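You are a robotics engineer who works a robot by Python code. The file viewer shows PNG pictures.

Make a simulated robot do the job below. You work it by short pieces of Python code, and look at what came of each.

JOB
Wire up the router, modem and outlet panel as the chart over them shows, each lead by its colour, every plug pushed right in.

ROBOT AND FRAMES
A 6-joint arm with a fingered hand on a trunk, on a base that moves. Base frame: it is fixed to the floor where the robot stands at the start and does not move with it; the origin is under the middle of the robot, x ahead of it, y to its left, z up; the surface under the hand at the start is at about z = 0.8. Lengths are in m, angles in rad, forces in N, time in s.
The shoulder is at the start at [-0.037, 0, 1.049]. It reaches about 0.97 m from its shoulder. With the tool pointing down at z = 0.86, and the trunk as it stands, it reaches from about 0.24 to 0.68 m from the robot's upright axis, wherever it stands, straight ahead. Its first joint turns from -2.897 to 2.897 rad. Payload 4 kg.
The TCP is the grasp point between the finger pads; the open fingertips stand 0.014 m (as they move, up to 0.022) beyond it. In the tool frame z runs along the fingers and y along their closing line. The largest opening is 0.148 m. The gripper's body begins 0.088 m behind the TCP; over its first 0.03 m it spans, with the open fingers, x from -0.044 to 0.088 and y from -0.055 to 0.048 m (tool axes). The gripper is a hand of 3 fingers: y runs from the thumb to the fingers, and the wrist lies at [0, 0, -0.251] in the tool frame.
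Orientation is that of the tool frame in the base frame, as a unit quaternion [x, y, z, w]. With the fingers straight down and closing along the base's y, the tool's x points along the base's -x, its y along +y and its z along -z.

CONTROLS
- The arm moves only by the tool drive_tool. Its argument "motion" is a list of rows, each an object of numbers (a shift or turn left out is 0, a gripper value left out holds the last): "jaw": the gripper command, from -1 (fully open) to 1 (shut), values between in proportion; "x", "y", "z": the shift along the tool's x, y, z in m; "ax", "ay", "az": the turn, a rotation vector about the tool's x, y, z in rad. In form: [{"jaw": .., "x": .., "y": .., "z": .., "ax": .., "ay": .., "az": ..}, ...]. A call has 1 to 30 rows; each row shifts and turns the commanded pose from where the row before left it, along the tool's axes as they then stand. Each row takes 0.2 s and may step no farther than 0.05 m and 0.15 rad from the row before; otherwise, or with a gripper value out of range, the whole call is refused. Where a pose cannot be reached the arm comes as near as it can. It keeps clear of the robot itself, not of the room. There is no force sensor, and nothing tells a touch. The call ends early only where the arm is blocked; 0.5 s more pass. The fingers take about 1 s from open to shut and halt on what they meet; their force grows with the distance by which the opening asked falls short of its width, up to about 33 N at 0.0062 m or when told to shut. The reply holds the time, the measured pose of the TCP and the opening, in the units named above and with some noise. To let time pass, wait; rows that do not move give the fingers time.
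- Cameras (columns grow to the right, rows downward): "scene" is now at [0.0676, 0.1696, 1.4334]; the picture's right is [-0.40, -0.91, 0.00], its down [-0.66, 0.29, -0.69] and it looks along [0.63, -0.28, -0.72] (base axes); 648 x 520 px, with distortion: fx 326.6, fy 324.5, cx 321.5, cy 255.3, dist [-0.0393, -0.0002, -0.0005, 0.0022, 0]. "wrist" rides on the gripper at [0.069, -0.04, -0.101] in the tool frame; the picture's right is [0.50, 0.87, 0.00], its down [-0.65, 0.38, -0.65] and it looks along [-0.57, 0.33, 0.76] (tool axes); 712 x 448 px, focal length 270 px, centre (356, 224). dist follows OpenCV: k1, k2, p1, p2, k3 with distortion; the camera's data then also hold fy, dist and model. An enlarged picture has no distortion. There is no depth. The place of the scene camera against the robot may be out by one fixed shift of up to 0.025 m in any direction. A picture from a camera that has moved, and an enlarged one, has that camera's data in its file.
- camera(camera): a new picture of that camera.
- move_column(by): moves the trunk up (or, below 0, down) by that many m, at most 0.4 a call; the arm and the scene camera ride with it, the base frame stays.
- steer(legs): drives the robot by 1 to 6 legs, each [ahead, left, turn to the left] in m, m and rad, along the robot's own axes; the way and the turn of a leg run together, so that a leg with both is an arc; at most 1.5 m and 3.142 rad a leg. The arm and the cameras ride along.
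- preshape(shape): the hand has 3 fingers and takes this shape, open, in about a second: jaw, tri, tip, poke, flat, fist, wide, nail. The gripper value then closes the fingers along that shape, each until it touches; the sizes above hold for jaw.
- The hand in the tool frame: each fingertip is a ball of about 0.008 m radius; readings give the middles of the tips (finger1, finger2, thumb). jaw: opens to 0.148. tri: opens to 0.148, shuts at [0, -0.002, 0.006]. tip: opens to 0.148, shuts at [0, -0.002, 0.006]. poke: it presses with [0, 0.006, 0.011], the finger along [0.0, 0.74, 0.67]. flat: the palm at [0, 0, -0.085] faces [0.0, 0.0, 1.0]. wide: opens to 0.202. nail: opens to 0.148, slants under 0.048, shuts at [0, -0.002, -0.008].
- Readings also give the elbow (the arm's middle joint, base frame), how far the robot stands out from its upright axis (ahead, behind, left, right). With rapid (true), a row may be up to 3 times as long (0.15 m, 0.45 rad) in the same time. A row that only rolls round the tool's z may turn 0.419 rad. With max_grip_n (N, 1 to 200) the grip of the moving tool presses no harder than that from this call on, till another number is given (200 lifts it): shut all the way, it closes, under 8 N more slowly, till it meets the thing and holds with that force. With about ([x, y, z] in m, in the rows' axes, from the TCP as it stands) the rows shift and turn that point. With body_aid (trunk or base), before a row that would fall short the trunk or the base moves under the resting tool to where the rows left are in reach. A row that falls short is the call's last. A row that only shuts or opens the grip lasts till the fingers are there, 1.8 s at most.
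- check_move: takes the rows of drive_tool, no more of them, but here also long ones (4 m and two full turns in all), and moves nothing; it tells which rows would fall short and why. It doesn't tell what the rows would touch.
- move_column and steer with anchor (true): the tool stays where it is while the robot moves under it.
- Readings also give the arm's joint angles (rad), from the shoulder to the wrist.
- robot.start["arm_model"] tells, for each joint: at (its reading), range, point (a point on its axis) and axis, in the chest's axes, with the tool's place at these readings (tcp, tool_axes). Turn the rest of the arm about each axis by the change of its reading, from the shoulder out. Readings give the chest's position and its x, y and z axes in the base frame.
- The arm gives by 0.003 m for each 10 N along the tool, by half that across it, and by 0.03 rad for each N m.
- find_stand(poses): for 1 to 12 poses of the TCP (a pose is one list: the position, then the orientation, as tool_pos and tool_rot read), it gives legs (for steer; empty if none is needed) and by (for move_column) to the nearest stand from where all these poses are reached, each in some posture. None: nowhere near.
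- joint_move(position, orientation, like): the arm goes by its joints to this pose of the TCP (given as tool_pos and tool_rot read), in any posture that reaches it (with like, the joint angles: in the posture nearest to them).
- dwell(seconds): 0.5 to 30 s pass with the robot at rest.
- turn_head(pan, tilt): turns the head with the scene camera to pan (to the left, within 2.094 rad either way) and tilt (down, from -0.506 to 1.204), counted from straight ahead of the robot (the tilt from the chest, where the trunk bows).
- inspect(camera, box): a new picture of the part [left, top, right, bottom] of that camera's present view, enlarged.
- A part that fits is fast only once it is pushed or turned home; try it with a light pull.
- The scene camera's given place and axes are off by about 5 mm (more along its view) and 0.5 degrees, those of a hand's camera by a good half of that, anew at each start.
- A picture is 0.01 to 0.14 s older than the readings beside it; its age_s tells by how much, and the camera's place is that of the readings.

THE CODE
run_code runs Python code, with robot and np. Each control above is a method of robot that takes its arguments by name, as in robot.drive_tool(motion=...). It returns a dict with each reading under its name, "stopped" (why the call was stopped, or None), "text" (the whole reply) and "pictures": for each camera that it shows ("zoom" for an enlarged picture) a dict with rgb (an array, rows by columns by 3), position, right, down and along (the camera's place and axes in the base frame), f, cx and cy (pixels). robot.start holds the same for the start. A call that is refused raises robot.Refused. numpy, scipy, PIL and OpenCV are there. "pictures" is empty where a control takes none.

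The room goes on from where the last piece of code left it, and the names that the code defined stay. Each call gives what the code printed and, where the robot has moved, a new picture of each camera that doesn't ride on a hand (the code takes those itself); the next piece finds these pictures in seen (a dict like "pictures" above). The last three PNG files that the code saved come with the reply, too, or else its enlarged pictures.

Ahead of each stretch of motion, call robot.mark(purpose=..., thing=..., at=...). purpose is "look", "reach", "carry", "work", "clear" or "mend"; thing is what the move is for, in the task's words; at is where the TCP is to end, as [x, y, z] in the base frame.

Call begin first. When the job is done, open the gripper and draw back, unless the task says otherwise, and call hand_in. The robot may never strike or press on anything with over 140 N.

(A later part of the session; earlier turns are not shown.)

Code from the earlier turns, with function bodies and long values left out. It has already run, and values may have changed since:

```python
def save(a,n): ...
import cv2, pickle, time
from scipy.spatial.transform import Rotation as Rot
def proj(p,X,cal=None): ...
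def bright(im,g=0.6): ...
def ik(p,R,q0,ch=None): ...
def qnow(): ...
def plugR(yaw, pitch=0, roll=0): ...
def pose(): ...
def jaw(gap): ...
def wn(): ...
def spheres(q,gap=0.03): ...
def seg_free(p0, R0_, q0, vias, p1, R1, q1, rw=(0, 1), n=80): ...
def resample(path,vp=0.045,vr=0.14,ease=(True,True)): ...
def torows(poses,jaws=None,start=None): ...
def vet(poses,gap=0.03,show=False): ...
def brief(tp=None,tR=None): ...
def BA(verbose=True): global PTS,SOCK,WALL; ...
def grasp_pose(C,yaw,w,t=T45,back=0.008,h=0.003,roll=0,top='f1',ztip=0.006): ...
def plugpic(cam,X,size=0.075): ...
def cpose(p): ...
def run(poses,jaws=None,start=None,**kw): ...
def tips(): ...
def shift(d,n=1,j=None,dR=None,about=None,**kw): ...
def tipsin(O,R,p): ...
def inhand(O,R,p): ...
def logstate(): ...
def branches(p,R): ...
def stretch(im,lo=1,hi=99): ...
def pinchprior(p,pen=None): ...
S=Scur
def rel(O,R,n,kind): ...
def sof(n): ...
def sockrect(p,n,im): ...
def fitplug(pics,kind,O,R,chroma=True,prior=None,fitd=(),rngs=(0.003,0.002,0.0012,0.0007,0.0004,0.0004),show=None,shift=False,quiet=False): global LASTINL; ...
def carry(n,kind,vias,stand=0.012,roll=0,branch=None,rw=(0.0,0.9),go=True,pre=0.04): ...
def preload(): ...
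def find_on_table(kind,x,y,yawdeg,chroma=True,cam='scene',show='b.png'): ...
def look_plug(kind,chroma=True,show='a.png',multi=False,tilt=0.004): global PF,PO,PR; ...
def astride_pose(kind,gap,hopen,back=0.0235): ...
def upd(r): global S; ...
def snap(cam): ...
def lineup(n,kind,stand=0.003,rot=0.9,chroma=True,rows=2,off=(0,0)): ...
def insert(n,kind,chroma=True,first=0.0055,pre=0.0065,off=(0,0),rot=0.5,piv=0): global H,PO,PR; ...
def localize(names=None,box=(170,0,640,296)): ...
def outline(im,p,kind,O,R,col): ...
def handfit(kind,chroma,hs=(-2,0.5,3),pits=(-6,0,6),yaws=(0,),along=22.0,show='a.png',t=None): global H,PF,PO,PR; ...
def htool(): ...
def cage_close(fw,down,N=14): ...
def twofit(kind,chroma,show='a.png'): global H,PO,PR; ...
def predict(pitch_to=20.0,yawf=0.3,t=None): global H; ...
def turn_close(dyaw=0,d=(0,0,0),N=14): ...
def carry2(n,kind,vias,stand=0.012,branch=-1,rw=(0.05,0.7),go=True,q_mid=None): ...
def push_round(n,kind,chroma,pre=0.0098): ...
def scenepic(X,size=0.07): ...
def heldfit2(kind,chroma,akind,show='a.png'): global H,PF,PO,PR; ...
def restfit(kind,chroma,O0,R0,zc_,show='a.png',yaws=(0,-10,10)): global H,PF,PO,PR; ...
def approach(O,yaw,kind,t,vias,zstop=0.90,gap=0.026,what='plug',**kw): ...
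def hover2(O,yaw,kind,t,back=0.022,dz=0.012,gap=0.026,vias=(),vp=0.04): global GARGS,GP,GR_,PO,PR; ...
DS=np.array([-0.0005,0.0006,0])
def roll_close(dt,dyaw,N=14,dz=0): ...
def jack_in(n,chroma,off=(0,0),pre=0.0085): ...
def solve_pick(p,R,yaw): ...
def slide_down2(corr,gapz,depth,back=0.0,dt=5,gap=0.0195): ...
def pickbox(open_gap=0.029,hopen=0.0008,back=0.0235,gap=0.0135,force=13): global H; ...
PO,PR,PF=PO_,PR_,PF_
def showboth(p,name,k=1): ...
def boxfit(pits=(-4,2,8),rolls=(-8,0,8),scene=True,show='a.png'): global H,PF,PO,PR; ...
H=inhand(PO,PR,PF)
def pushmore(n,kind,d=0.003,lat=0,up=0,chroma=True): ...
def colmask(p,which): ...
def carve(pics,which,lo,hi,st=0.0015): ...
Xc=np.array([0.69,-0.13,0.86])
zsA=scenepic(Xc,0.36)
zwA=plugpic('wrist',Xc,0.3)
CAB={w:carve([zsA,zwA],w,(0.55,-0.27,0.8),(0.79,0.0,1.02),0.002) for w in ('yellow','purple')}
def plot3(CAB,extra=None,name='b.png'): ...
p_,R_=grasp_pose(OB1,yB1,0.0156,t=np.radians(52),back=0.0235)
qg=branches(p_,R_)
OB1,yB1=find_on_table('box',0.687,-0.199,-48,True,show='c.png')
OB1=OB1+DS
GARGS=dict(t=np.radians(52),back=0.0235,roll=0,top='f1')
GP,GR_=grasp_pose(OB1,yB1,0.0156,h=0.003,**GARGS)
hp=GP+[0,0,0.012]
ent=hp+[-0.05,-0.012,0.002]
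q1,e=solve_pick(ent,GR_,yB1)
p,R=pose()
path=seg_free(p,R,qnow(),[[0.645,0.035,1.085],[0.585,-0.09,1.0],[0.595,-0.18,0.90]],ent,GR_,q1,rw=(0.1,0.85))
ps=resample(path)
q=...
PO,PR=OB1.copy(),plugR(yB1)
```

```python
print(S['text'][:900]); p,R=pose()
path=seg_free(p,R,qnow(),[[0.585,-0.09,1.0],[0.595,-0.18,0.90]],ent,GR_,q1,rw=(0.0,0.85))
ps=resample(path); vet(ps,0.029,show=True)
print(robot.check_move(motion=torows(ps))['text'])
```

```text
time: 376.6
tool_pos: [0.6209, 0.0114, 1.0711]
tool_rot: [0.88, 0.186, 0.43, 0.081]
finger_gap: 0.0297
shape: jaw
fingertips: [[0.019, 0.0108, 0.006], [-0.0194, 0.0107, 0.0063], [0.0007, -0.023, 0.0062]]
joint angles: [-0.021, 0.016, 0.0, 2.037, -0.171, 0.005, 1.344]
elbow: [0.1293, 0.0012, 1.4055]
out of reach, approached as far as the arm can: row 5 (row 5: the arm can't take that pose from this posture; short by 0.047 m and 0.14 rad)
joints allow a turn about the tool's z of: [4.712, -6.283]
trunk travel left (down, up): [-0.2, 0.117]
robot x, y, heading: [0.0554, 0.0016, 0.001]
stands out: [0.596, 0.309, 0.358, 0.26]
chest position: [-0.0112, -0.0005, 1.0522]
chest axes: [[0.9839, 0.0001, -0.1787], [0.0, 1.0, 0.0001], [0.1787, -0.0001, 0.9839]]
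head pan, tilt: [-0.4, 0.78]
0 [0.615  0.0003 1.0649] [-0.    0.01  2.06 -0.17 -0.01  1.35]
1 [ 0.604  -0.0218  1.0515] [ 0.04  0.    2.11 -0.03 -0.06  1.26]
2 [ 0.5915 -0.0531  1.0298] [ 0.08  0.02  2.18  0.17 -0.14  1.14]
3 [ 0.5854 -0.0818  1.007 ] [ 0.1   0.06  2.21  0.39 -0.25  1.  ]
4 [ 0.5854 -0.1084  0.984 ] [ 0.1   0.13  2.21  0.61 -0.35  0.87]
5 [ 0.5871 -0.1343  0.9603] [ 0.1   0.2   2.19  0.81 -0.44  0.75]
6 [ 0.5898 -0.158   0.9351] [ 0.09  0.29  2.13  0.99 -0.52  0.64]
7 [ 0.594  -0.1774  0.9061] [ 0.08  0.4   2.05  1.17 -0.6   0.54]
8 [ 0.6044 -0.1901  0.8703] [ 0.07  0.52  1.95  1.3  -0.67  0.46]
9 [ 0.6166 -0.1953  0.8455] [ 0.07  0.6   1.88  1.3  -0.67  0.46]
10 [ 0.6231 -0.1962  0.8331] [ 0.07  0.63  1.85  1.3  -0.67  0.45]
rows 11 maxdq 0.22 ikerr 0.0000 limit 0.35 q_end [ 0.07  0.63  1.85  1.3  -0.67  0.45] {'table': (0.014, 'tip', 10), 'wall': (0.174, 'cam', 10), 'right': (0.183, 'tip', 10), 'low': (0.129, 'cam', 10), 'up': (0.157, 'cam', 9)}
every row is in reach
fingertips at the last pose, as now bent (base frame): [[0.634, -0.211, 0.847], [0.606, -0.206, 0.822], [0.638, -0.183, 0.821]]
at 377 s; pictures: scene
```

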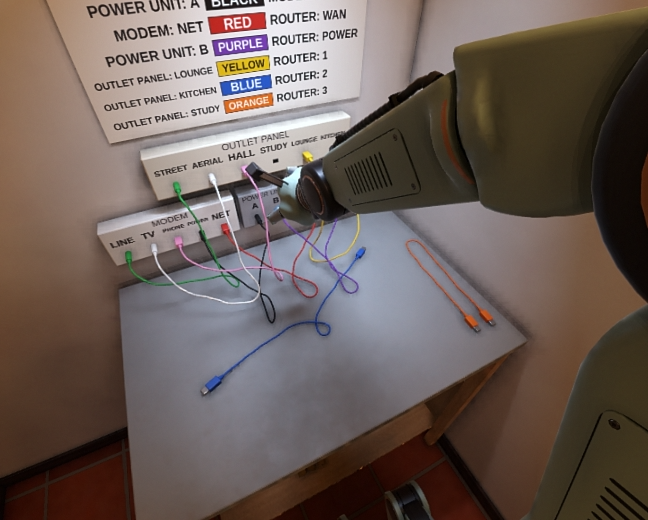

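```python
def run(poses,jaws=None,start=None,**kw):
    rows=torows(poses,jaws,start)
    if 4<len(rows)<=30:
        t_=robot.check_move(motion=rows)['text']
        if not t_.startswith('every row is in reach'): raise RuntimeError(t_)
    for i in range(0,len(rows),30):
        r=upd(robot.drive_tool(motion=rows[i:i+30],**kw))
        if r['stopped'] or 'out of reach' in r['text']: raise RuntimeError(r['text'])
    brief(*poses[-1]); return r
run(ps); logstate(); PO,PR=OB1.copy(),plugR(yB1)
look_plug('box',True,multi=True); print(PO,np.degrees(np.arctan2(PR[1,0],PR[0,0]))); save(bright(snap('wrist')['rgb']),'b.png')
```

```text
t 379.2 pos [ 0.6244 -0.1972  0.8321] gap 0.0298 q [ 0.08  0.64  1.84  1.3  -0.67  0.45] stopped None | err mm [ 1.3 -1.  -1. ] rot [-0.0044  0.0022  0.    ]
reading-cam base [ 0.2 -1.3  0.6] tool [0.7 1.1 0.6] rot [-0.5 -1.6  2.6]
plug [ 0.6851 -0.2012  0.8053] ypr deg [-54.3   0.1   0.1] inl ['114/212'] {} 
[[-21.7, -46.1, 39.8], [-42.0, -65.4, 13.5], [-41.7, -26.2, 13.7]]
[ 0.6851 -0.2012  0.8053] -54.289178388519694
at 379 s; pictures: scene, a.png, b.png
```

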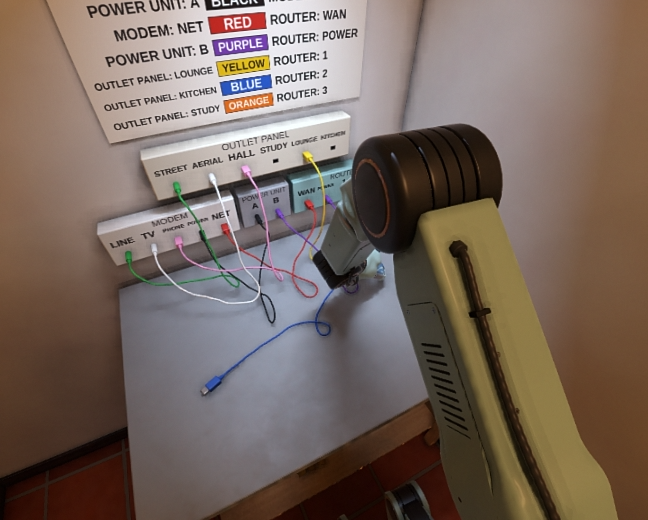

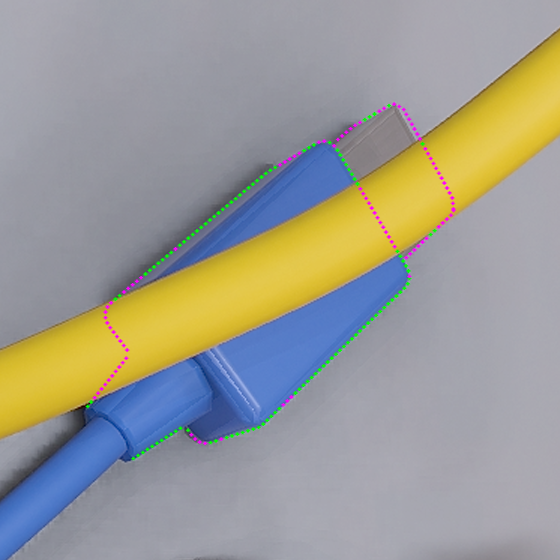

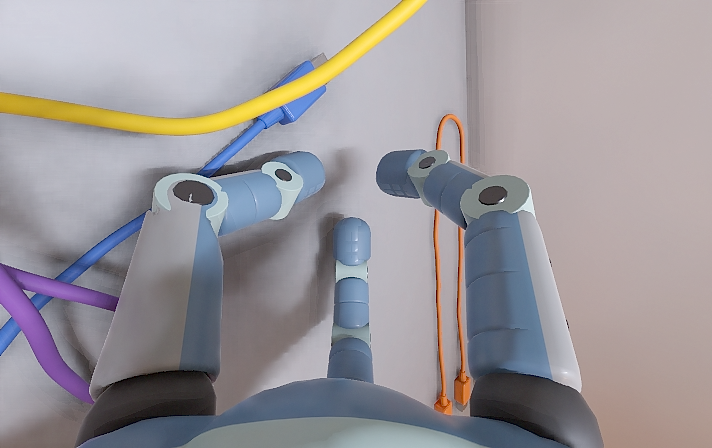

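```python
p1,R1=astride_pose('box',0.029,0.012,0.0235); st=cpose(PF); a_,l_=PR[:,0],PR[:,1]
ps=[(p1-a_*0.018-l_*0.032+[0,0,0.003],st[1]),(p1-a_*0.016-l_*0.012+[0,0,0.003],R1),(p1-a_*0.007-l_*0.001+[0,0,0.002],R1),(p1,R1)]
run(ps,start=st); look_plug('box',True); print(PO); save(bright(snap('wrist')['rgb']),'b.png')
```

```text
t 380.4 pos [ 0.6707 -0.1844  0.8328] gap 0.0298 q [ 0.04  0.71  1.66  1.47 -0.66  0.28] stopped None | err mm [-1.4 -1.3  3.3] rot [0.0039 0.0007 0.0038]
plug [ 0.6877 -0.2027  0.8055] ypr deg [-53.7  -0.    0. ] inl ['120/176'] {} 
[[-6.2, 0.4, 40.5], [-26.6, -18.5, 14.1], [-26.1, 20.7, 14.7]]
[ 0.6877 -0.2027  0.8055]
at 380 s; pictures: scene, a.png, b.png
```

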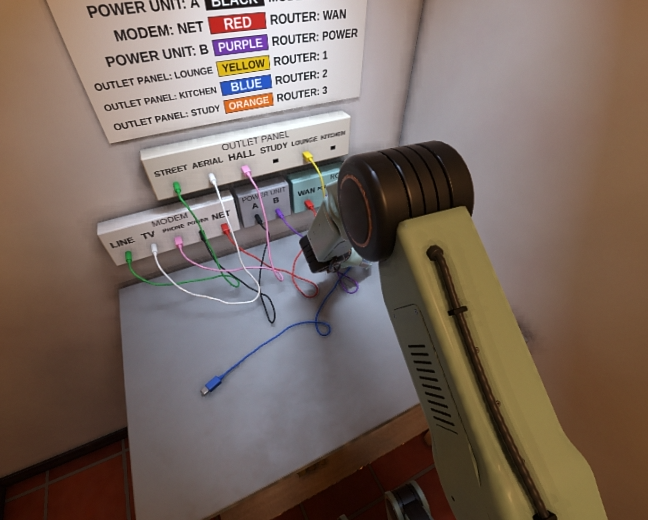

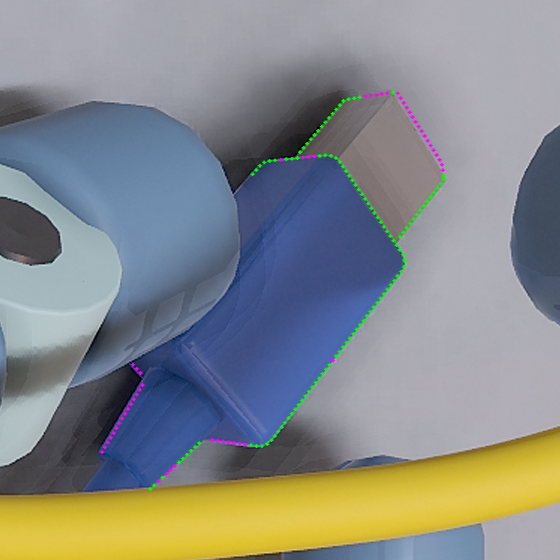

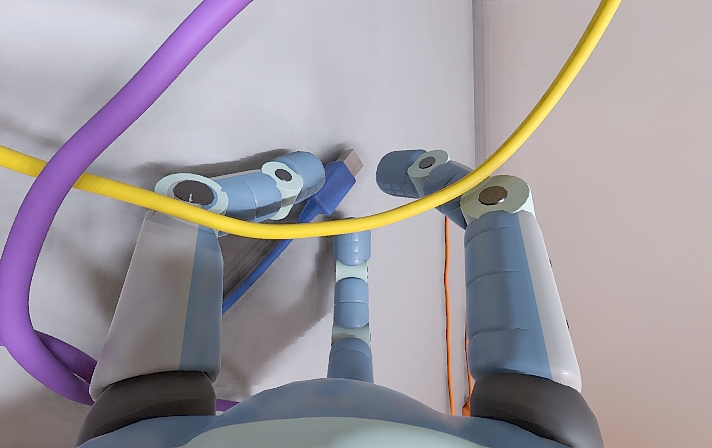

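```python
pickbox(back=0.0228); save(bright(snap('wrist')['rgb']),'b.png')
```

```text
t 382.2 pos [ 0.6718 -0.1861  0.817 ] gap 0.0159 q [ 0.05  0.74  1.65  1.42 -0.66  0.31] stopped None | err mm [-3.  -0.9 -1.4] rot [-0.0036 -0.0003  0.0002]
(array([0.0054, 0.0159, 0.0126]), [0.0014, 0.0051, 0.0051]) [0.0003 0.0001 0.0013]
plug [ 0.6855 -0.2047  0.8053] ypr deg [-52.1   2.6  -3.1] inl ['63/114'] {} 
tips in plug [[-18.7, 1.6, 15.2], [-22.2, -13.2, 3.6], [-22.0, 13.2, 4.2]] in-hand ypr [ 1.5  2.8 -2.9]
[ 0.6855 -0.2047  0.8053] [-52.1   2.6  -3.1]
at 382 s; pictures: scene, a.png, b.png
```

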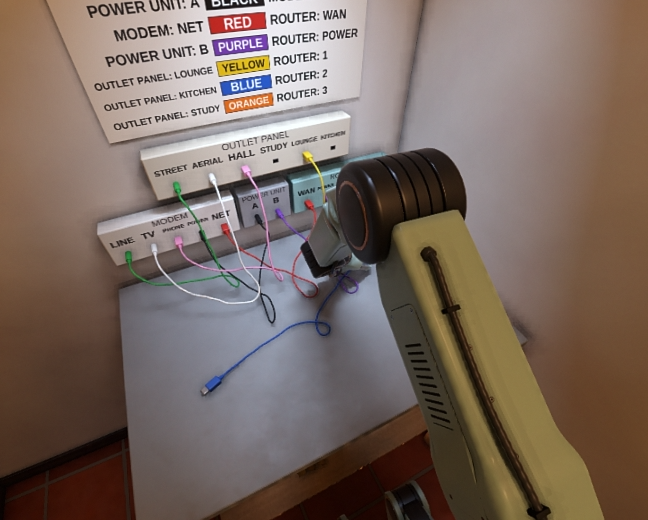

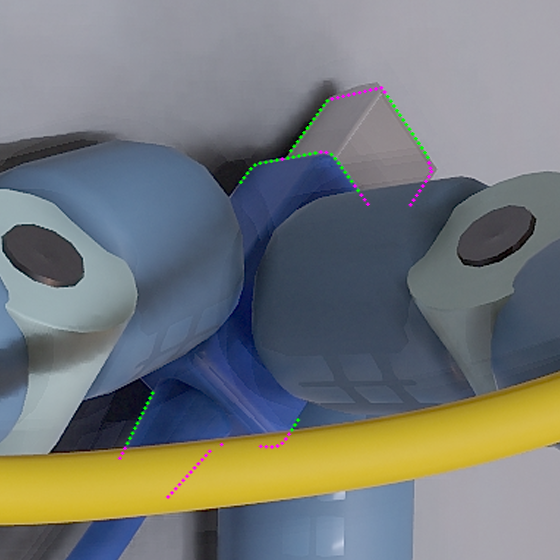

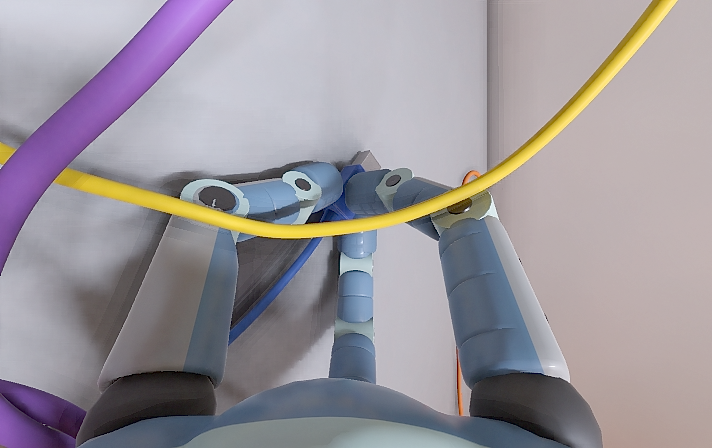

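```python
p,R=pose(); vi=[p+[-0.018,-0.018,0.013],[0.625,-0.238,0.85],[0.635,-0.262,0.91],[0.68,-0.264,0.945]]
ps=carry('R2','box',vi,stand=0.012,branch=1,rw=(0.25,0.9),pre=0.035,go=False); q=qnow()
for a,b in ps:
    q,_=ik(a,b,q); print(np.round(a,3),np.round(b[:,2],2),'cam',np.round(a+b@[0.078,-0.045,-0.113],2),np.round(q[3:],2))
print(robot.check_move(motion=torows(ps))['text'])
```

```text
rows 12 maxdq 0.19 ikerr 0.0000 limit 0.76 q_end [ 0.47  0.7   1.36  1.57  0.48 -0.71] {'table': (0.008, 'tip', 0), 'wall': (0.071, 'tip', 11), 'right': (0.072, 'wrist', 11), 'low': (0.026, 'tip', 11), 'up': (0.078, 'kn', 11)}
[ 0.662 -0.196  0.824] [ 0.45 -0.65 -0.61] cam [ 0.69 -0.1   0.93] [ 1.42 -0.66  0.32]
[ 0.642 -0.216  0.836] [ 0.43 -0.66 -0.61] cam [ 0.67 -0.12  0.94] [ 1.42 -0.66  0.32]
[ 0.625 -0.244  0.859] [ 0.42 -0.64 -0.64] cam [ 0.66 -0.15  0.96] [ 1.43 -0.58  0.24]
[ 0.631 -0.258  0.893] [ 0.48 -0.54 -0.69] cam [ 0.65 -0.17  1.  ] [ 1.45 -0.39  0.08]
[ 0.637 -0.262  0.914] [ 0.54 -0.45 -0.71] cam [ 0.65 -0.17  1.03] [ 1.47 -0.23 -0.07]
[ 0.651 -0.263  0.931] [ 0.61 -0.36 -0.71] cam [ 0.65 -0.18  1.05] [ 1.48 -0.08 -0.19]
[ 0.668 -0.264  0.942] [ 0.66 -0.27 -0.7 ] cam [ 0.65 -0.18  1.06] [ 1.54  0.06 -0.36]
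[ 0.686 -0.264  0.945] [ 0.71 -0.17 -0.68] cam [ 0.66 -0.18  1.06] [ 1.54  0.19 -0.46]
[ 0.706 -0.261  0.945] [ 0.75 -0.08 -0.66] cam [ 0.66 -0.18  1.06] [ 1.55  0.32 -0.57]
[ 0.729 -0.257  0.945] [ 0.79  0.01 -0.62] cam [ 0.67 -0.18  1.06] [ 1.56  0.43 -0.67]
[ 0.753 -0.255  0.941] [ 0.81  0.05 -0.59] cam [ 0.69 -0.19  1.05] [ 1.57  0.48 -0.71]
[ 0.767 -0.255  0.936] [ 0.81  0.06 -0.58] cam [ 0.7  -0.18  1.04] [ 1.57  0.48 -0.71]
every row is in reach
fingertips at the last pose, as now bent (base frame): [[0.772, -0.255, 0.941], [0.77, -0.27, 0.929], [0.768, -0.243, 0.93]]
at 382 s; pictures: scene
```

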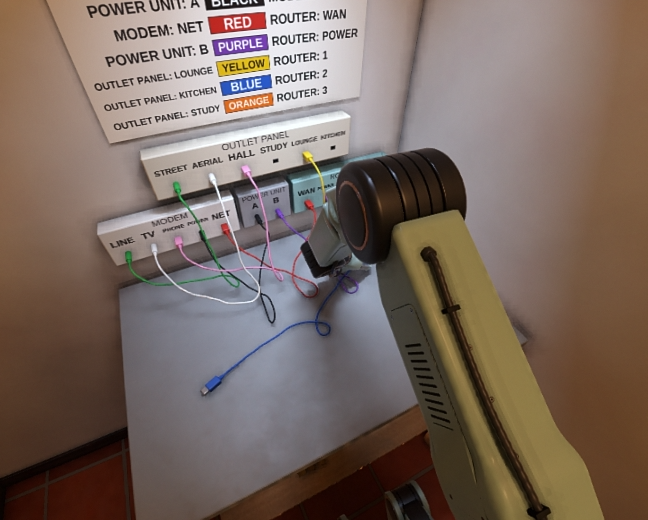

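```python
ps=carry('R2','box',vi,stand=0.012,branch=1,rw=(0.25,0.9),pre=0.035)
localize(); handfit('box',True,hs=(1,4),pits=(-8,-2,4,10),along=22.5); rel(PO,PR,'R2','box'); save(bright(snap('wrist')['rgb']),'b.png'); print(preload())
```

```text
rows 12 maxdq 0.19 ikerr 0.0000 limit 0.76 q_end [ 0.47  0.7   1.36  1.57  0.48 -0.71] {'table': (0.008, 'tip', 0), 'wall': (0.071, 'tip', 11), 'right': (0.072, 'wrist', 11), 'low': (0.026, 'tip', 11), 'up': (0.078, 'kn', 11)}
t 385.1 pos [ 0.7674 -0.254   0.9357] gap 0.0127 q [ 0.47  0.71  1.35  1.56  0.47 -0.7 ] stopped None | err mm [ 0.1  0.9 -0.8] rot [ 0.0013  0.0026 -0.0033]
reading-cam base [-0.5 -0.5 -1. ] tool [-1.2 -0.   0.1] rot [ 1.8 -0.1 -2.8]
(array([0.0122, 0.0165, 0.0149]), [0.005, 0.0064, 0.006])
loc ['R2'] 3 [ 0.18  0.7   1.2   0.45 -0.04  0.09] rms mm 0.06
plug [ 0.7913 -0.2528  0.9272] ypr deg [ 1.7 -5.6 -2.4] inl ['75/120'] {} 
tips in plug [[-10.3, -0.5, 18.7], [-21.6, -14.1, 2.3], [-22.1, 14.2, 4.9]] in-hand ypr [ 0.2 -3.1 -5.4]
tip vs R2 (in,left,up) mm [-10.9    2.11   3.63] ypr [-1.7 -5.6 -2.4]
[ 0.0004 -0.001   0.0007]
at 385 s; pictures: scene, a.png, b.png
```

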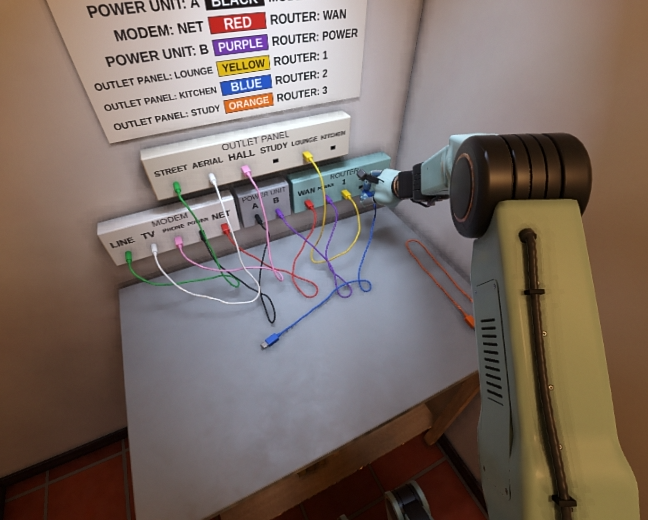

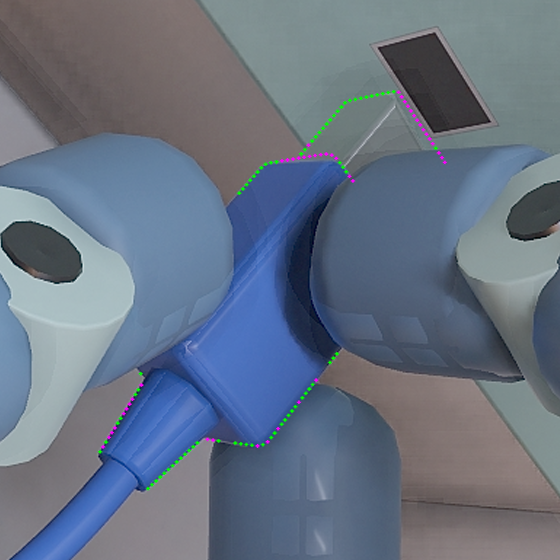

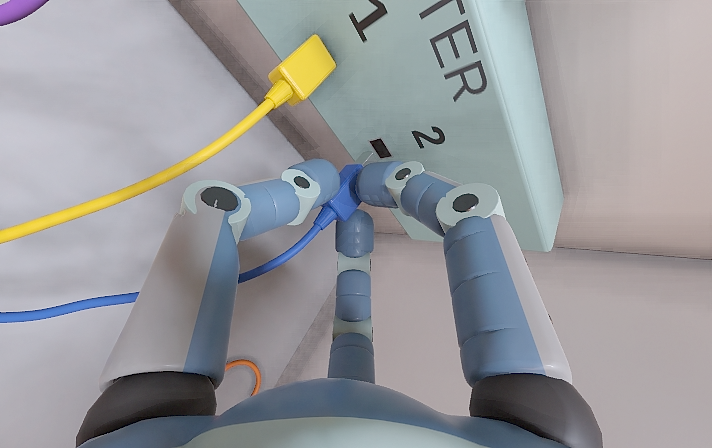

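```python
def boxrefit(n,pits=(-6,-2,2),rolls=(-5,0,5),dys=(0,),hs=(0,)):
    global PO,PR,H
    piv=PO-PR[:,0]*0.023; yaw=np.arctan2(PR[1,0],PR[0,0]); res_=[]
    for pit in pits:
        for ro in rolls:
            for dy in dys:
              for h in hs:
                Rg=plugR(yaw+np.radians(dy),np.radians(pit),np.radians(ro))
                O,R,d=fitplug([PF],'box',piv+Rg[:,0]*0.023+[0,0,h*0.001],Rg,prior=pinchprior(PF),chroma=True,quiet=True,rngs=(0.002,0.0012,0.0007,0.0004,0.0004))
                res_.append((LASTINL,O,R))
    res_.sort(key=lambda r:-r[0])
    for s_,O,R in res_[:4]: print(round(s_),end=' '); rel(O,R,n,'box')
    PO,PR,d=fitplug([PF],'box',res_[0][1],res_[0][2],prior=pinchprior(PF),chroma=True,show='a.png',rngs=(0.0006,0.0004,0.0004)); H=inhand(PO,PR,PF); print(tipsin(PO,PR,PF).tolist()); return rel(PO,PR,n,'box')
boxrefit('R2',pits=(-9,-5,-1),dys=(0,-2))
zs=plugpic('scene',PO,0.09); im=bright(zs['rgb']).copy(); outline(im,zs,'box',PO,PR,(0,255,0)); im=sockrect(zs,'R2',im); c=proj(zs,PO).astype(int); save(cv2.resize(im[c[1]-90:c[1]+90,c[0]-110:c[0]+110],None,fx=4,fy=4,interpolation=cv2.INTER_CUBIC),'b.png')
```

```text
72 tip vs R2 (in,left,up) mm [-10.9    1.12   1.77] ypr [-3.6 -2.   2.7]
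70 tip vs R2 (in,left,up) mm [-10.89   1.14   1.84] ypr [-3.6 -2.   3.9]
70 tip vs R2 (in,left,up) mm [-10.79   2.06   3.58] ypr [-1.5 -6.  -2.4]
69 tip vs R2 (in,left,up) mm [-10.88   1.11   1.74] ypr [-3.6 -2.   2.4]
plug [ 0.7914 -0.2534  0.9262] ypr deg [-0.3 -1.9  3.8] inl ['77/110'] {} 
[[-11.5, 1.7, 19.0], [-21.3, -14.0, 3.4], [-22.9, 14.4, 3.0]]
tip vs R2 (in,left,up) mm [-10.85   1.08   1.73] ypr [-3.7 -1.9  3.8]
at 385 s; pictures: a.png, b.png
```

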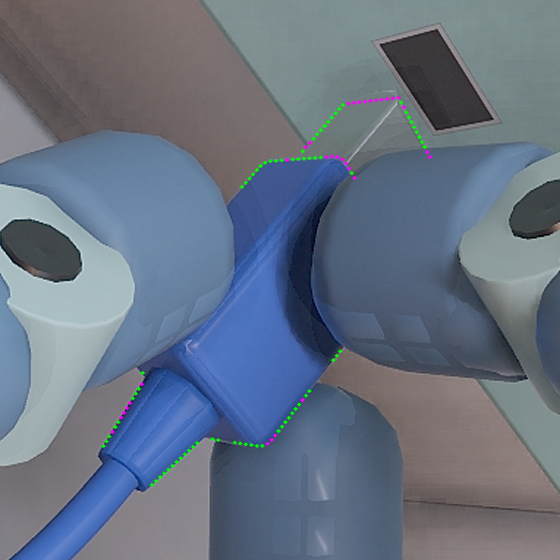

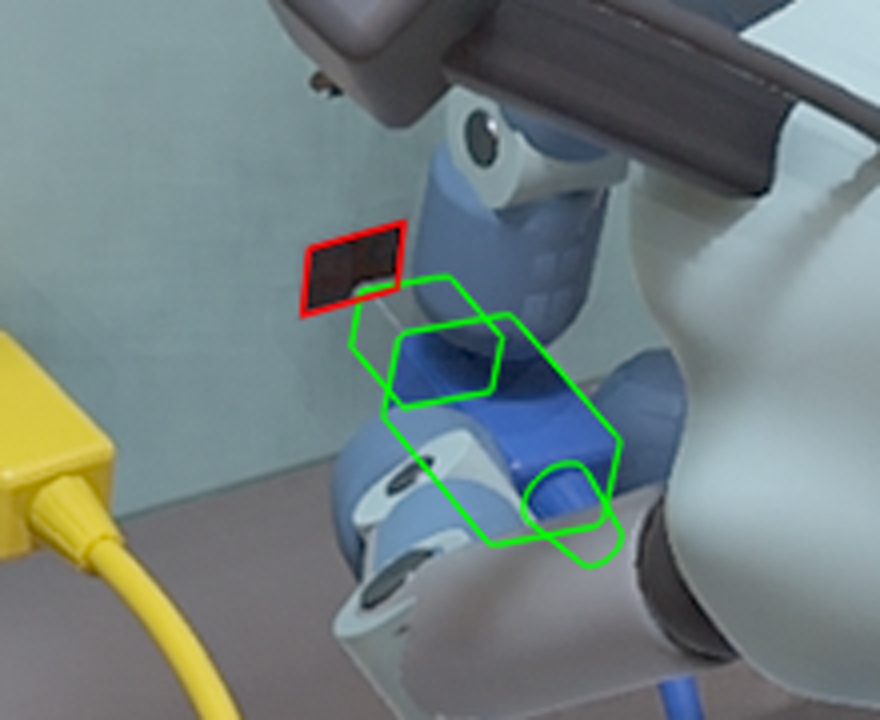

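```python
zs=plugpic('scene',PO-PR[:,0]*0.01,0.06); res_=[]; piv=PO-PR[:,0]*0.023; yaw=np.arctan2(PR[1,0],PR[0,0])
for pit,ro,dy in ((-2,3.8,0),(-4,1,1),(-6,-2.4,2),(-3,-2,1),(-5,3,1)):
    Rg=plugR(yaw+np.radians(dy),np.radians(pit),np.radians(ro))
    O,R,d=fitplug([PF,zs],'box',piv+Rg[:,0]*0.023,Rg,prior=pinchprior(PF),chroma=True,quiet=True,rngs=(0.0012,0.001,0.0007,0.0005,0.0004)); res_.append((LASTINL,O,R))
res_.sort(key=lambda r:-r[0])
for s_,O,R in res_: print(round(s_),end=' '); rel(O,R,'R2','box')
PO,PR,d=fitplug([PF,zs],'box',res_[0][1],res_[0][2],prior=pinchprior(PF),chroma=True,show='a.png',rngs=(0.0006,0.0005,0.0004)); H=inhand(PO,PR,PF); print(tipsin(PO,PR,PF).tolist()); rel(PO,PR,'R2','box')
z=plugpic('wrist',PO,0.035); im=stretch(z['rgb']).copy(); save(cv2.resize(im,None,fx=1.4,fy=1.4),'b.png')
```

```text
92 tip vs R2 (in,left,up) mm [-10.71   1.89   3.22] ypr [-1.8 -5.2 -2.4]
88 tip vs R2 (in,left,up) mm [-10.75   1.91   3.23] ypr [-1.8 -5.3 -1.6]
84 tip vs R2 (in,left,up) mm [-10.72   1.91   3.17] ypr [-1.8 -5.2 -2.3]
83 tip vs R2 (in,left,up) mm [-10.74   1.93   3.22] ypr [-1.8 -5.3 -2. ]
81 tip vs R2 (in,left,up) mm [-10.8    1.02   1.64] ypr [-3.7 -1.8  4.3]
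plug [ 0.7916 -0.253   0.9268] ypr deg [ 1.4 -5.1 -2.4] inl ['79/117', '32/60'] {} 
[[-10.7, -0.4, 19.0], [-21.8, -14.0, 2.5], [-22.4, 14.3, 5.1]]
tip vs R2 (in,left,up) mm [-10.64   1.84   3.11] ypr [-1.9 -5.1 -2.4]
at 385 s; pictures: a.png, b.png
```

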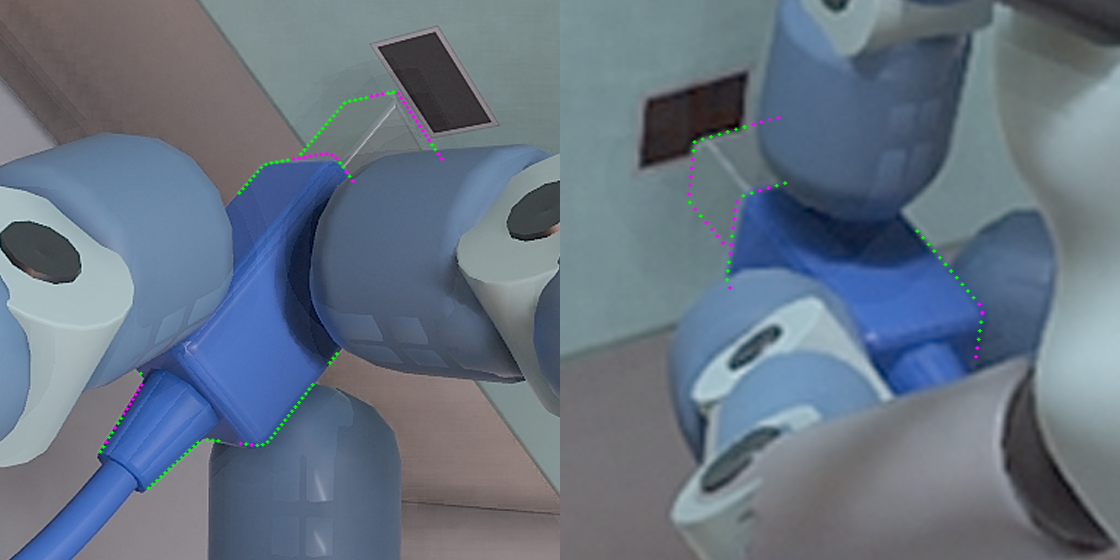

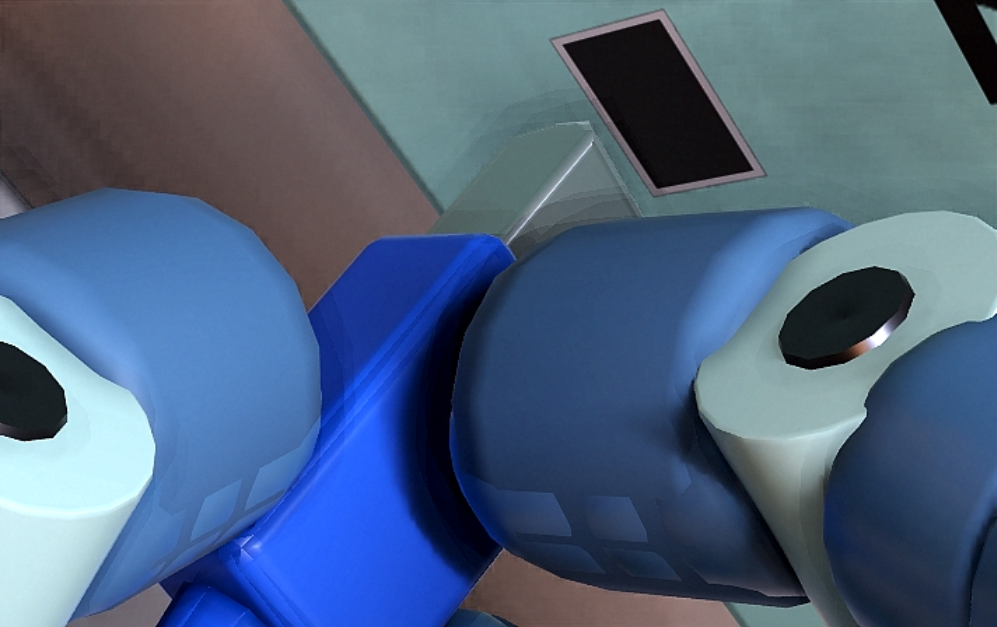

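```python
OB_,RB_=[r for r in res_ if Rot.from_matrix(r[2]).as_euler('ZYX',degrees=True)[2]>2][0][1:]
PO=0.6*PO+0.4*OB_; PR=PR@Rot.from_rotvec(Rot.from_matrix(PR.T@RB_).as_rotvec()*0.5).as_matrix(); H=inhand(PO,PR,PF); rel(PO,PR,'R2','box')
e=lineup('R2','box',stand=0.0025,rot=1.0); print(preload())
def scenewall(n,name='b.png'):
    zs=plugpic('scene',PO,0.09); im=bright(zs['rgb']).copy(); outline(im,zs,'box',PO,PR,(0,255,0)); im=sockrect(zs,n,im); c=proj(zs,PO).astype(int); save(cv2.resize(im[c[1]-70:c[1]+70,c[0]-90:c[0]+90],None,fx=4,fy=4,interpolation=cv2.INTER_CUBIC),name)
scenewall('R2')
```

```text
tip vs R2 (in,left,up) mm [-10.7    1.46   2.45] ypr [-2.9 -3.4  0.9]
t 385.8 pos [ 0.7768 -0.2573  0.9373] gap 0.0127 q [ 0.47  0.75  1.24  1.28  0.52 -0.46] stopped None | err mm [-0.3 -2.  -0.2] rot [ 0.0024 -0.0035  0.0006]
(array([0.0122, 0.0165, 0.0149]), [0.005, 0.0064, 0.006])
loc [] 3 [-0.53 -0.87 -0.11 -0.16  0.11 -0.03] rms mm 0.05
plug [ 0.8    -0.2559  0.9254] ypr deg [ 3.  -0.6  0.3] inl ['81/112'] {} 
tip vs R2 (in,left,up) mm [-2.32 -1.25  0.67] ypr [-0.4 -0.6  0.3]
[[-11.0, 0.9, 19.0], [-21.4, -14.0, 3.1], [-22.7, 14.4, 3.9]]
[-0.0001 -0.0005 -0.001 ]
at 386 s; pictures: scene, a.png, c.png, b.png
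```

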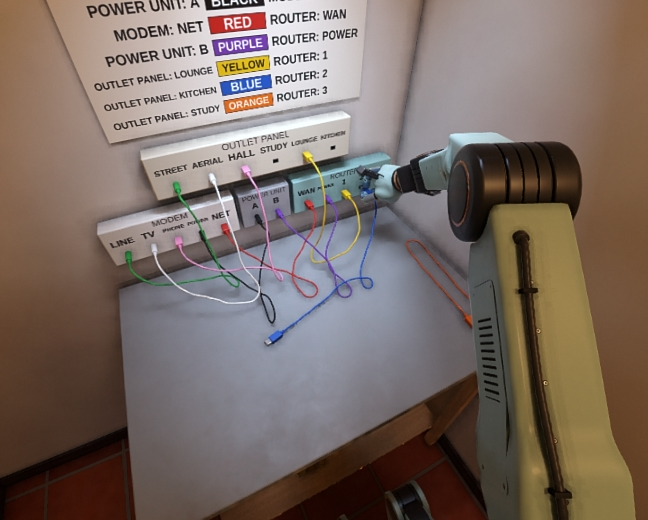

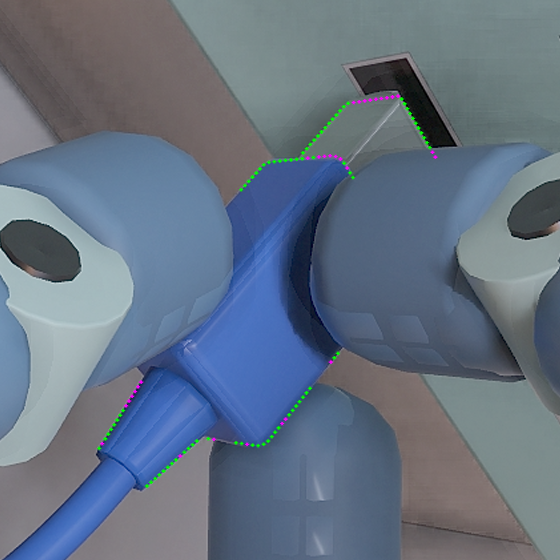

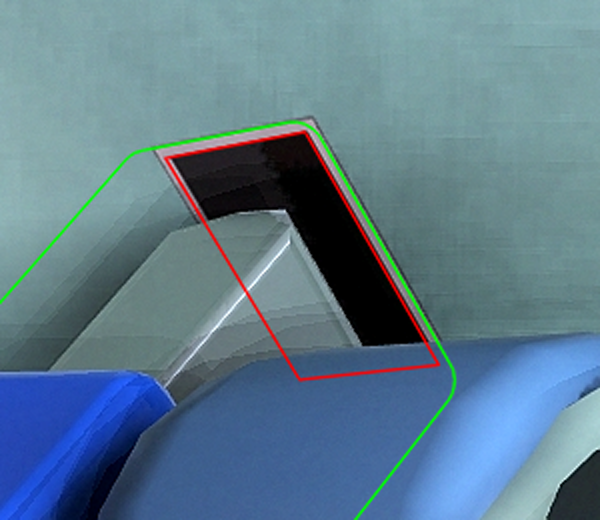

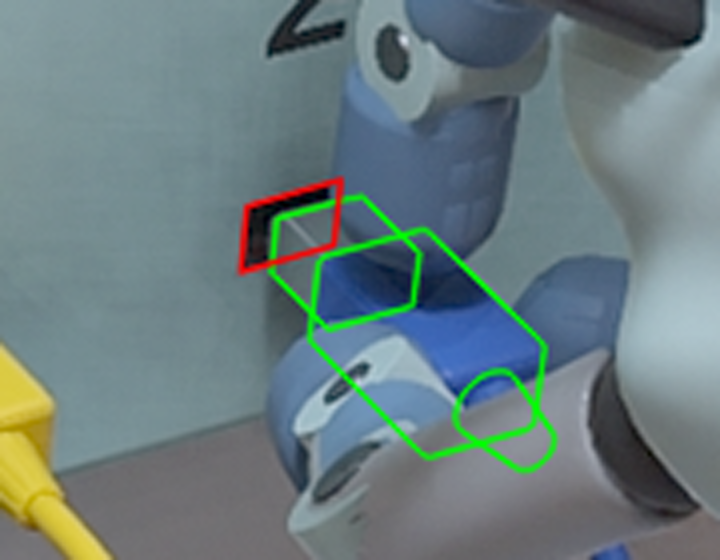

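```python
PR=PR@plugR(0,0,np.radians(2.5)); print(insert('R2','box',rot=0.7,off=(0.0002,0.0003)))
```

```text
t 386.8 pos [ 0.7832 -0.2548  0.9378] gap 0.0129 q [ 0.46  0.76  1.21  1.23  0.49 -0.43] stopped None | err mm [-1.9 -0.7  0.1] rot [ 0.002   0.0043 -0.0009]
(array([0.0122, 0.0184, 0.0149]), [0.005, 0.007, 0.006])
loc ['R3'] 4 [-1.05 -0.84  0.41 -0.14  0.14  0.04] rms mm 0.07
plug [ 0.8055 -0.2546  0.9239] ypr deg [ 3.2 -0.7  1.3] inl ['77/92'] {} 
tip vs R2 (in,left,up) mm [ 3.26 -0.15 -0.85] ypr [-0.2 -0.7  1.3]
t 388.0 pos [ 0.7968 -0.2542  0.9375] gap 0.0129 q [ 0.45  0.79  1.14  1.17  0.5  -0.35] stopped None | err mm [-0.3 -0.2 -0.3] rot [ 0.0012 -0.0018  0.0033]
(array([0.0109, 0.0184, 0.0149]), [0.0037, 0.007, 0.006]) preload [ 0.0014 -0.     -0.0012]
loc ['R3'] 5 [-0.23 -1.01  0.29  0.55  0.22 -0.76] rms mm 0.08
front face mm [-0.3  -0.11 -0.36] ypr [ 1.5 -5.1  0.2] score -10
[-0.0003 -0.0001 -0.0004]
at 388 s; pictures: scene, a.png, c.png, b.png
```

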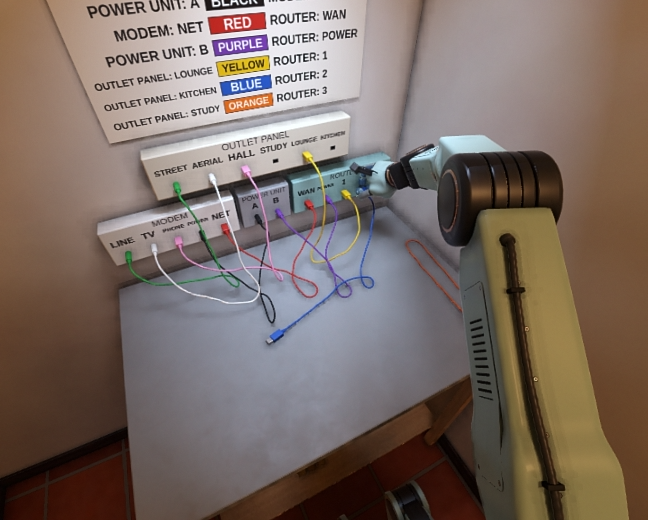

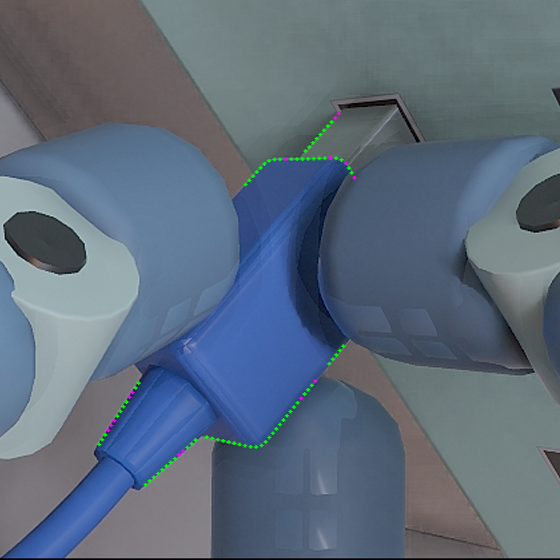

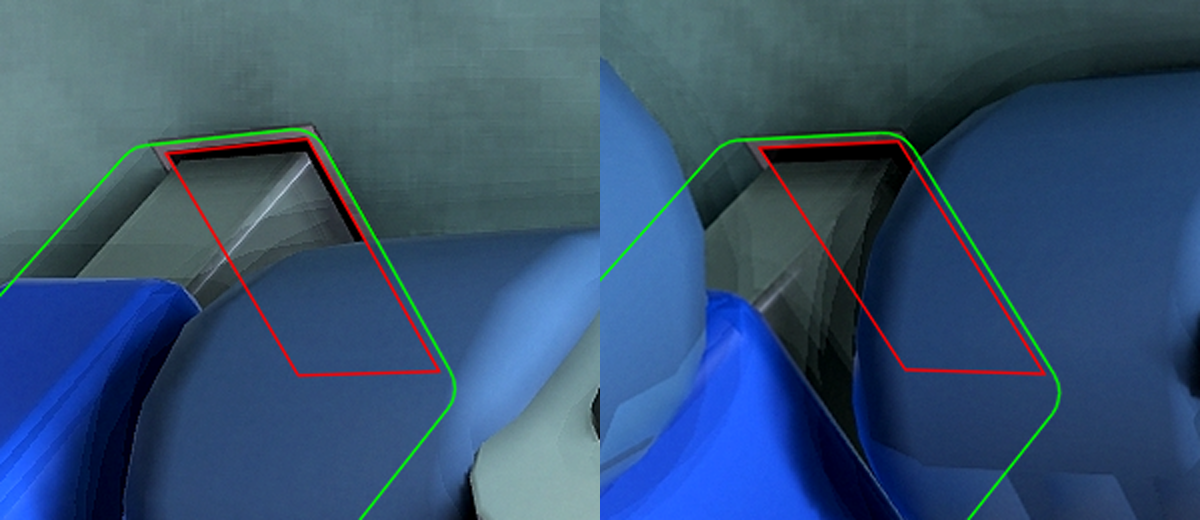

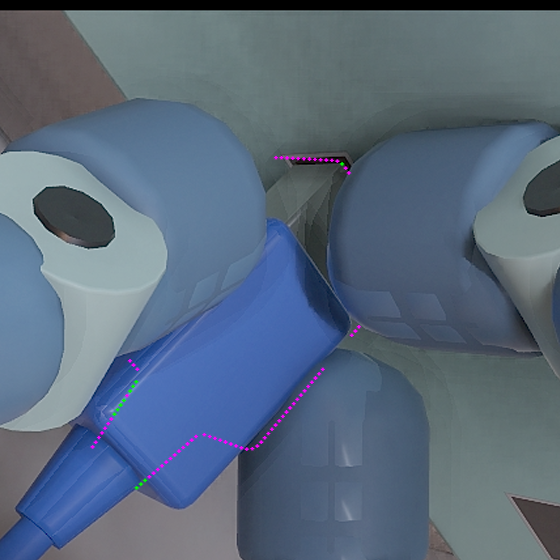

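```python
Rw=plugR(WALL[4]); PF=plugpic('wrist',SOCK['R2']-wn()*0.024,0.07); res_=[]
for d_ in (0.002,0.004):
    for pit in (-6,0,6):
        for yw in (-3,2):
            Rg=Rw@plugR(np.radians(yw),np.radians(pit)); Og_=SOCK['R2']-Rg[:,0]*(0.0129-d_)
            O,R,d=fitplug([PF],'box',Og_,Rg,prior=lambda O,R:((O+R[:,0]*0.011-SOCK['R2'])@Rw)[1:]/0.0004,chroma=True,quiet=True,rngs=(0.002,0.0012,0.0007,0.0004,0.0004)); res_.append((LASTINL,O,R))
res_.sort(key=lambda r:-r[0])
for s_,O,R in res_[:3]: print(round(s_),end=' '); rel(O,R,'R2','box')
PO,PR,d=fitplug([PF],'box',res_[0][1],res_[0][2],prior=lambda O,R:((O+R[:,0]*0.011-SOCK['R2'])@Rw)[1:]/0.0004,chroma=True,show='a.png',rngs=(0.0006,0.0004,0.0004)); H=inhand(PO,PR,PF); print(tipsin(PO,PR,PF).tolist()); print(S['fingertips'],S['finger_gap'])
cp,cR=cpose(PF); print('tips vs socket',np.round((cp+np.array(S['fingertips'])@cR.T-SOCK['R2'])@Rw*1000,1)); scenewall('R2'); save(bright(snap('wrist')['rgb']),'c.png')
```

```text
75 tip vs R2 (in,left,up) mm [3.57 0.06 0.02] ypr [ 0.  -6.1 -0.6]
69 tip vs R2 (in,left,up) mm [ 3.55  0.04 -0.02] ypr [-0.1 -5.9 -1.2]
68 tip vs R2 (in,left,up) mm [3.54 0.08 0.07] ypr [-0.1 -5.9 -2.2]
plug [ 0.8059 -0.2544  0.9236] ypr deg [ 3.3 -6.  -2.4] inl ['75/106'] {} 
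[[2.9, 1.4, 20.6], [-8.0, -15.2, 3.9], [-8.5, 14.2, 7.0]]
[[0.0098, 0.0048, 0.0037], [-0.0154, 0.0101, 0.007], [0.0005, -0.0149, 0.006]] 0.0129
tips vs socket [[ -8.6   2.3  19.5]
 [-17.7 -15.    2.4]
 [-18.4  14.6   4.2]]
at 388 s; pictures: a.png, b.png, c.png
```

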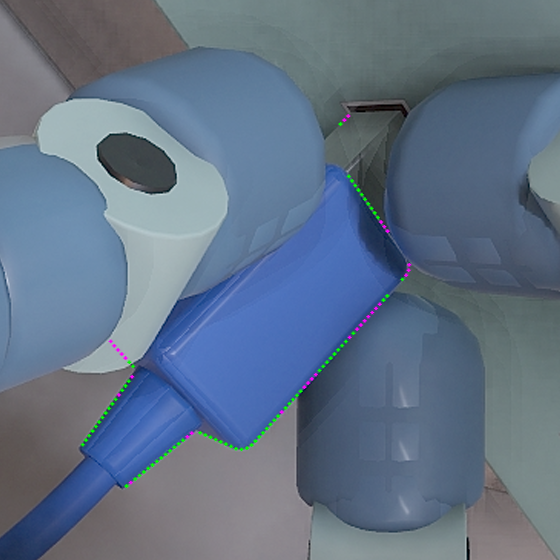

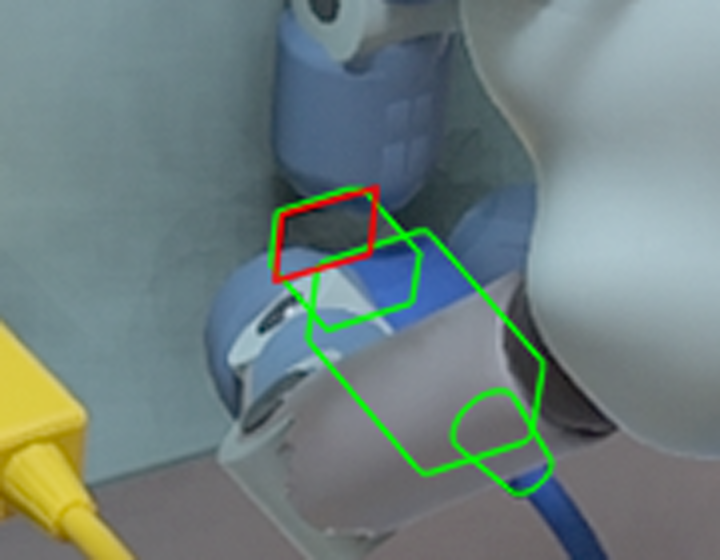

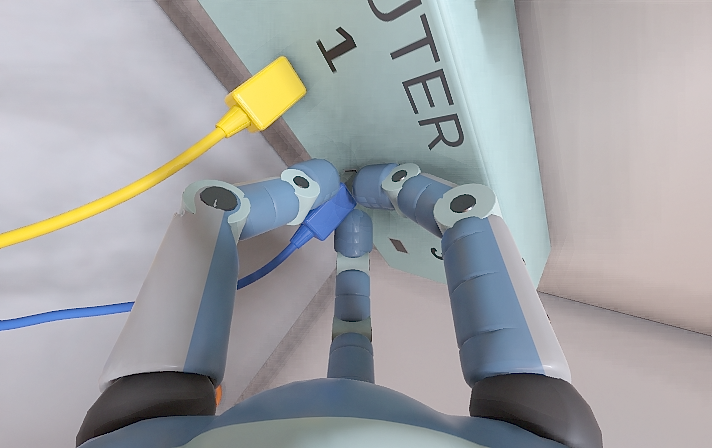

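```python
def sockfit(n,d0s=(0.0035,),pits=(-6,0),yws=(0,),show='a.png',dist=0.024):
    global PO,PR,PF,H
    Rw=plugR(WALL[4]); localize(); PF=plugpic('wrist',SOCK[n]-wn()*dist,0.07); res_=[]
    def pr(O,R):
        s=(SOCK[n]-O)@Rw[:,0]+0.002; return ((O+R[:,0]*s-SOCK[n])@Rw)[1:]/0.0004
    for d_ in d0s:
        for pit in pits:
            for yw in yws:
                Rg=Rw@plugR(np.radians(yw),np.radians(pit))
                O,R,d=fitplug([PF],'box',SOCK[n]-Rg[:,0]*(0.0129-d_),Rg,prior=pr,chroma=True,quiet=True,rngs=(0.002,0.0012,0.0007,0.0004,0.0004)); res_.append((LASTINL,O,R))
    res_.sort(key=lambda r:-r[0])
    PO,PR,d=fitplug([PF],'box',res_[0][1],res_[0][2],prior=pr,chroma=True,show=show,rngs=(0.0006,0.0004,0.0004)); H=inhand(PO,PR,PF); e=rel(PO,PR,n,'box')
    cp,cR=cpose(PF); print('tips in plug',tipsin(PO,PR,PF).tolist(),htool(),'vs socket',np.round((cp+np.array(S['fingertips'])@cR.T-SOCK[n])@Rw*1000,1).tolist()); return e
robot.mark(purpose='mend',thing='blue lead, firm the grip that slid and push the plug into R2',at=(pose()[0]+wn()*0.005).tolist())
upd(robot.drive_tool(motion=[{'jaw':jaw(0.009)}]+shift([0,0,0.0015],1),max_grip_n=13)); brief(); print(tips(),preload())
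sockfit('R2',pits=(-6,-2,2))
```

```text
t 389.1 pos [ 0.799  -0.2551  0.9395] gap 0.0113 q [ 0.45  0.79  1.13  1.15  0.5  -0.33] stopped None
(array([0.0013, 0.0153, 0.0126]), [-0.0003, 0.0058, 0.0059]) [ 0.0001  0.0003 -0.0012]
loc ['R3'] 4 [-0.15 -0.72  0.6   0.3   0.22 -0.41] rms mm 0.05
plug [ 0.807 -0.255  0.925] ypr deg [ 6.9  0.7 -3.8] inl ['67/76'] {} 
tip vs R2 (in,left,up) mm [ 4.68  0.14 -0.02] ypr [ 3.6  0.7 -3.8]
tips in plug [[-8.1, 0.8, 15.4], [-7.5, -12.8, 5.9], [-7.8, 13.0, 6.2]] [-8.25  2.4   5.15] vs socket [[-16.2, 0.7, 15.5], [-14.9, -13.4, 7.0], [-16.7, 12.3, 5.6]]
at 389 s; pictures: scene, a.png
```

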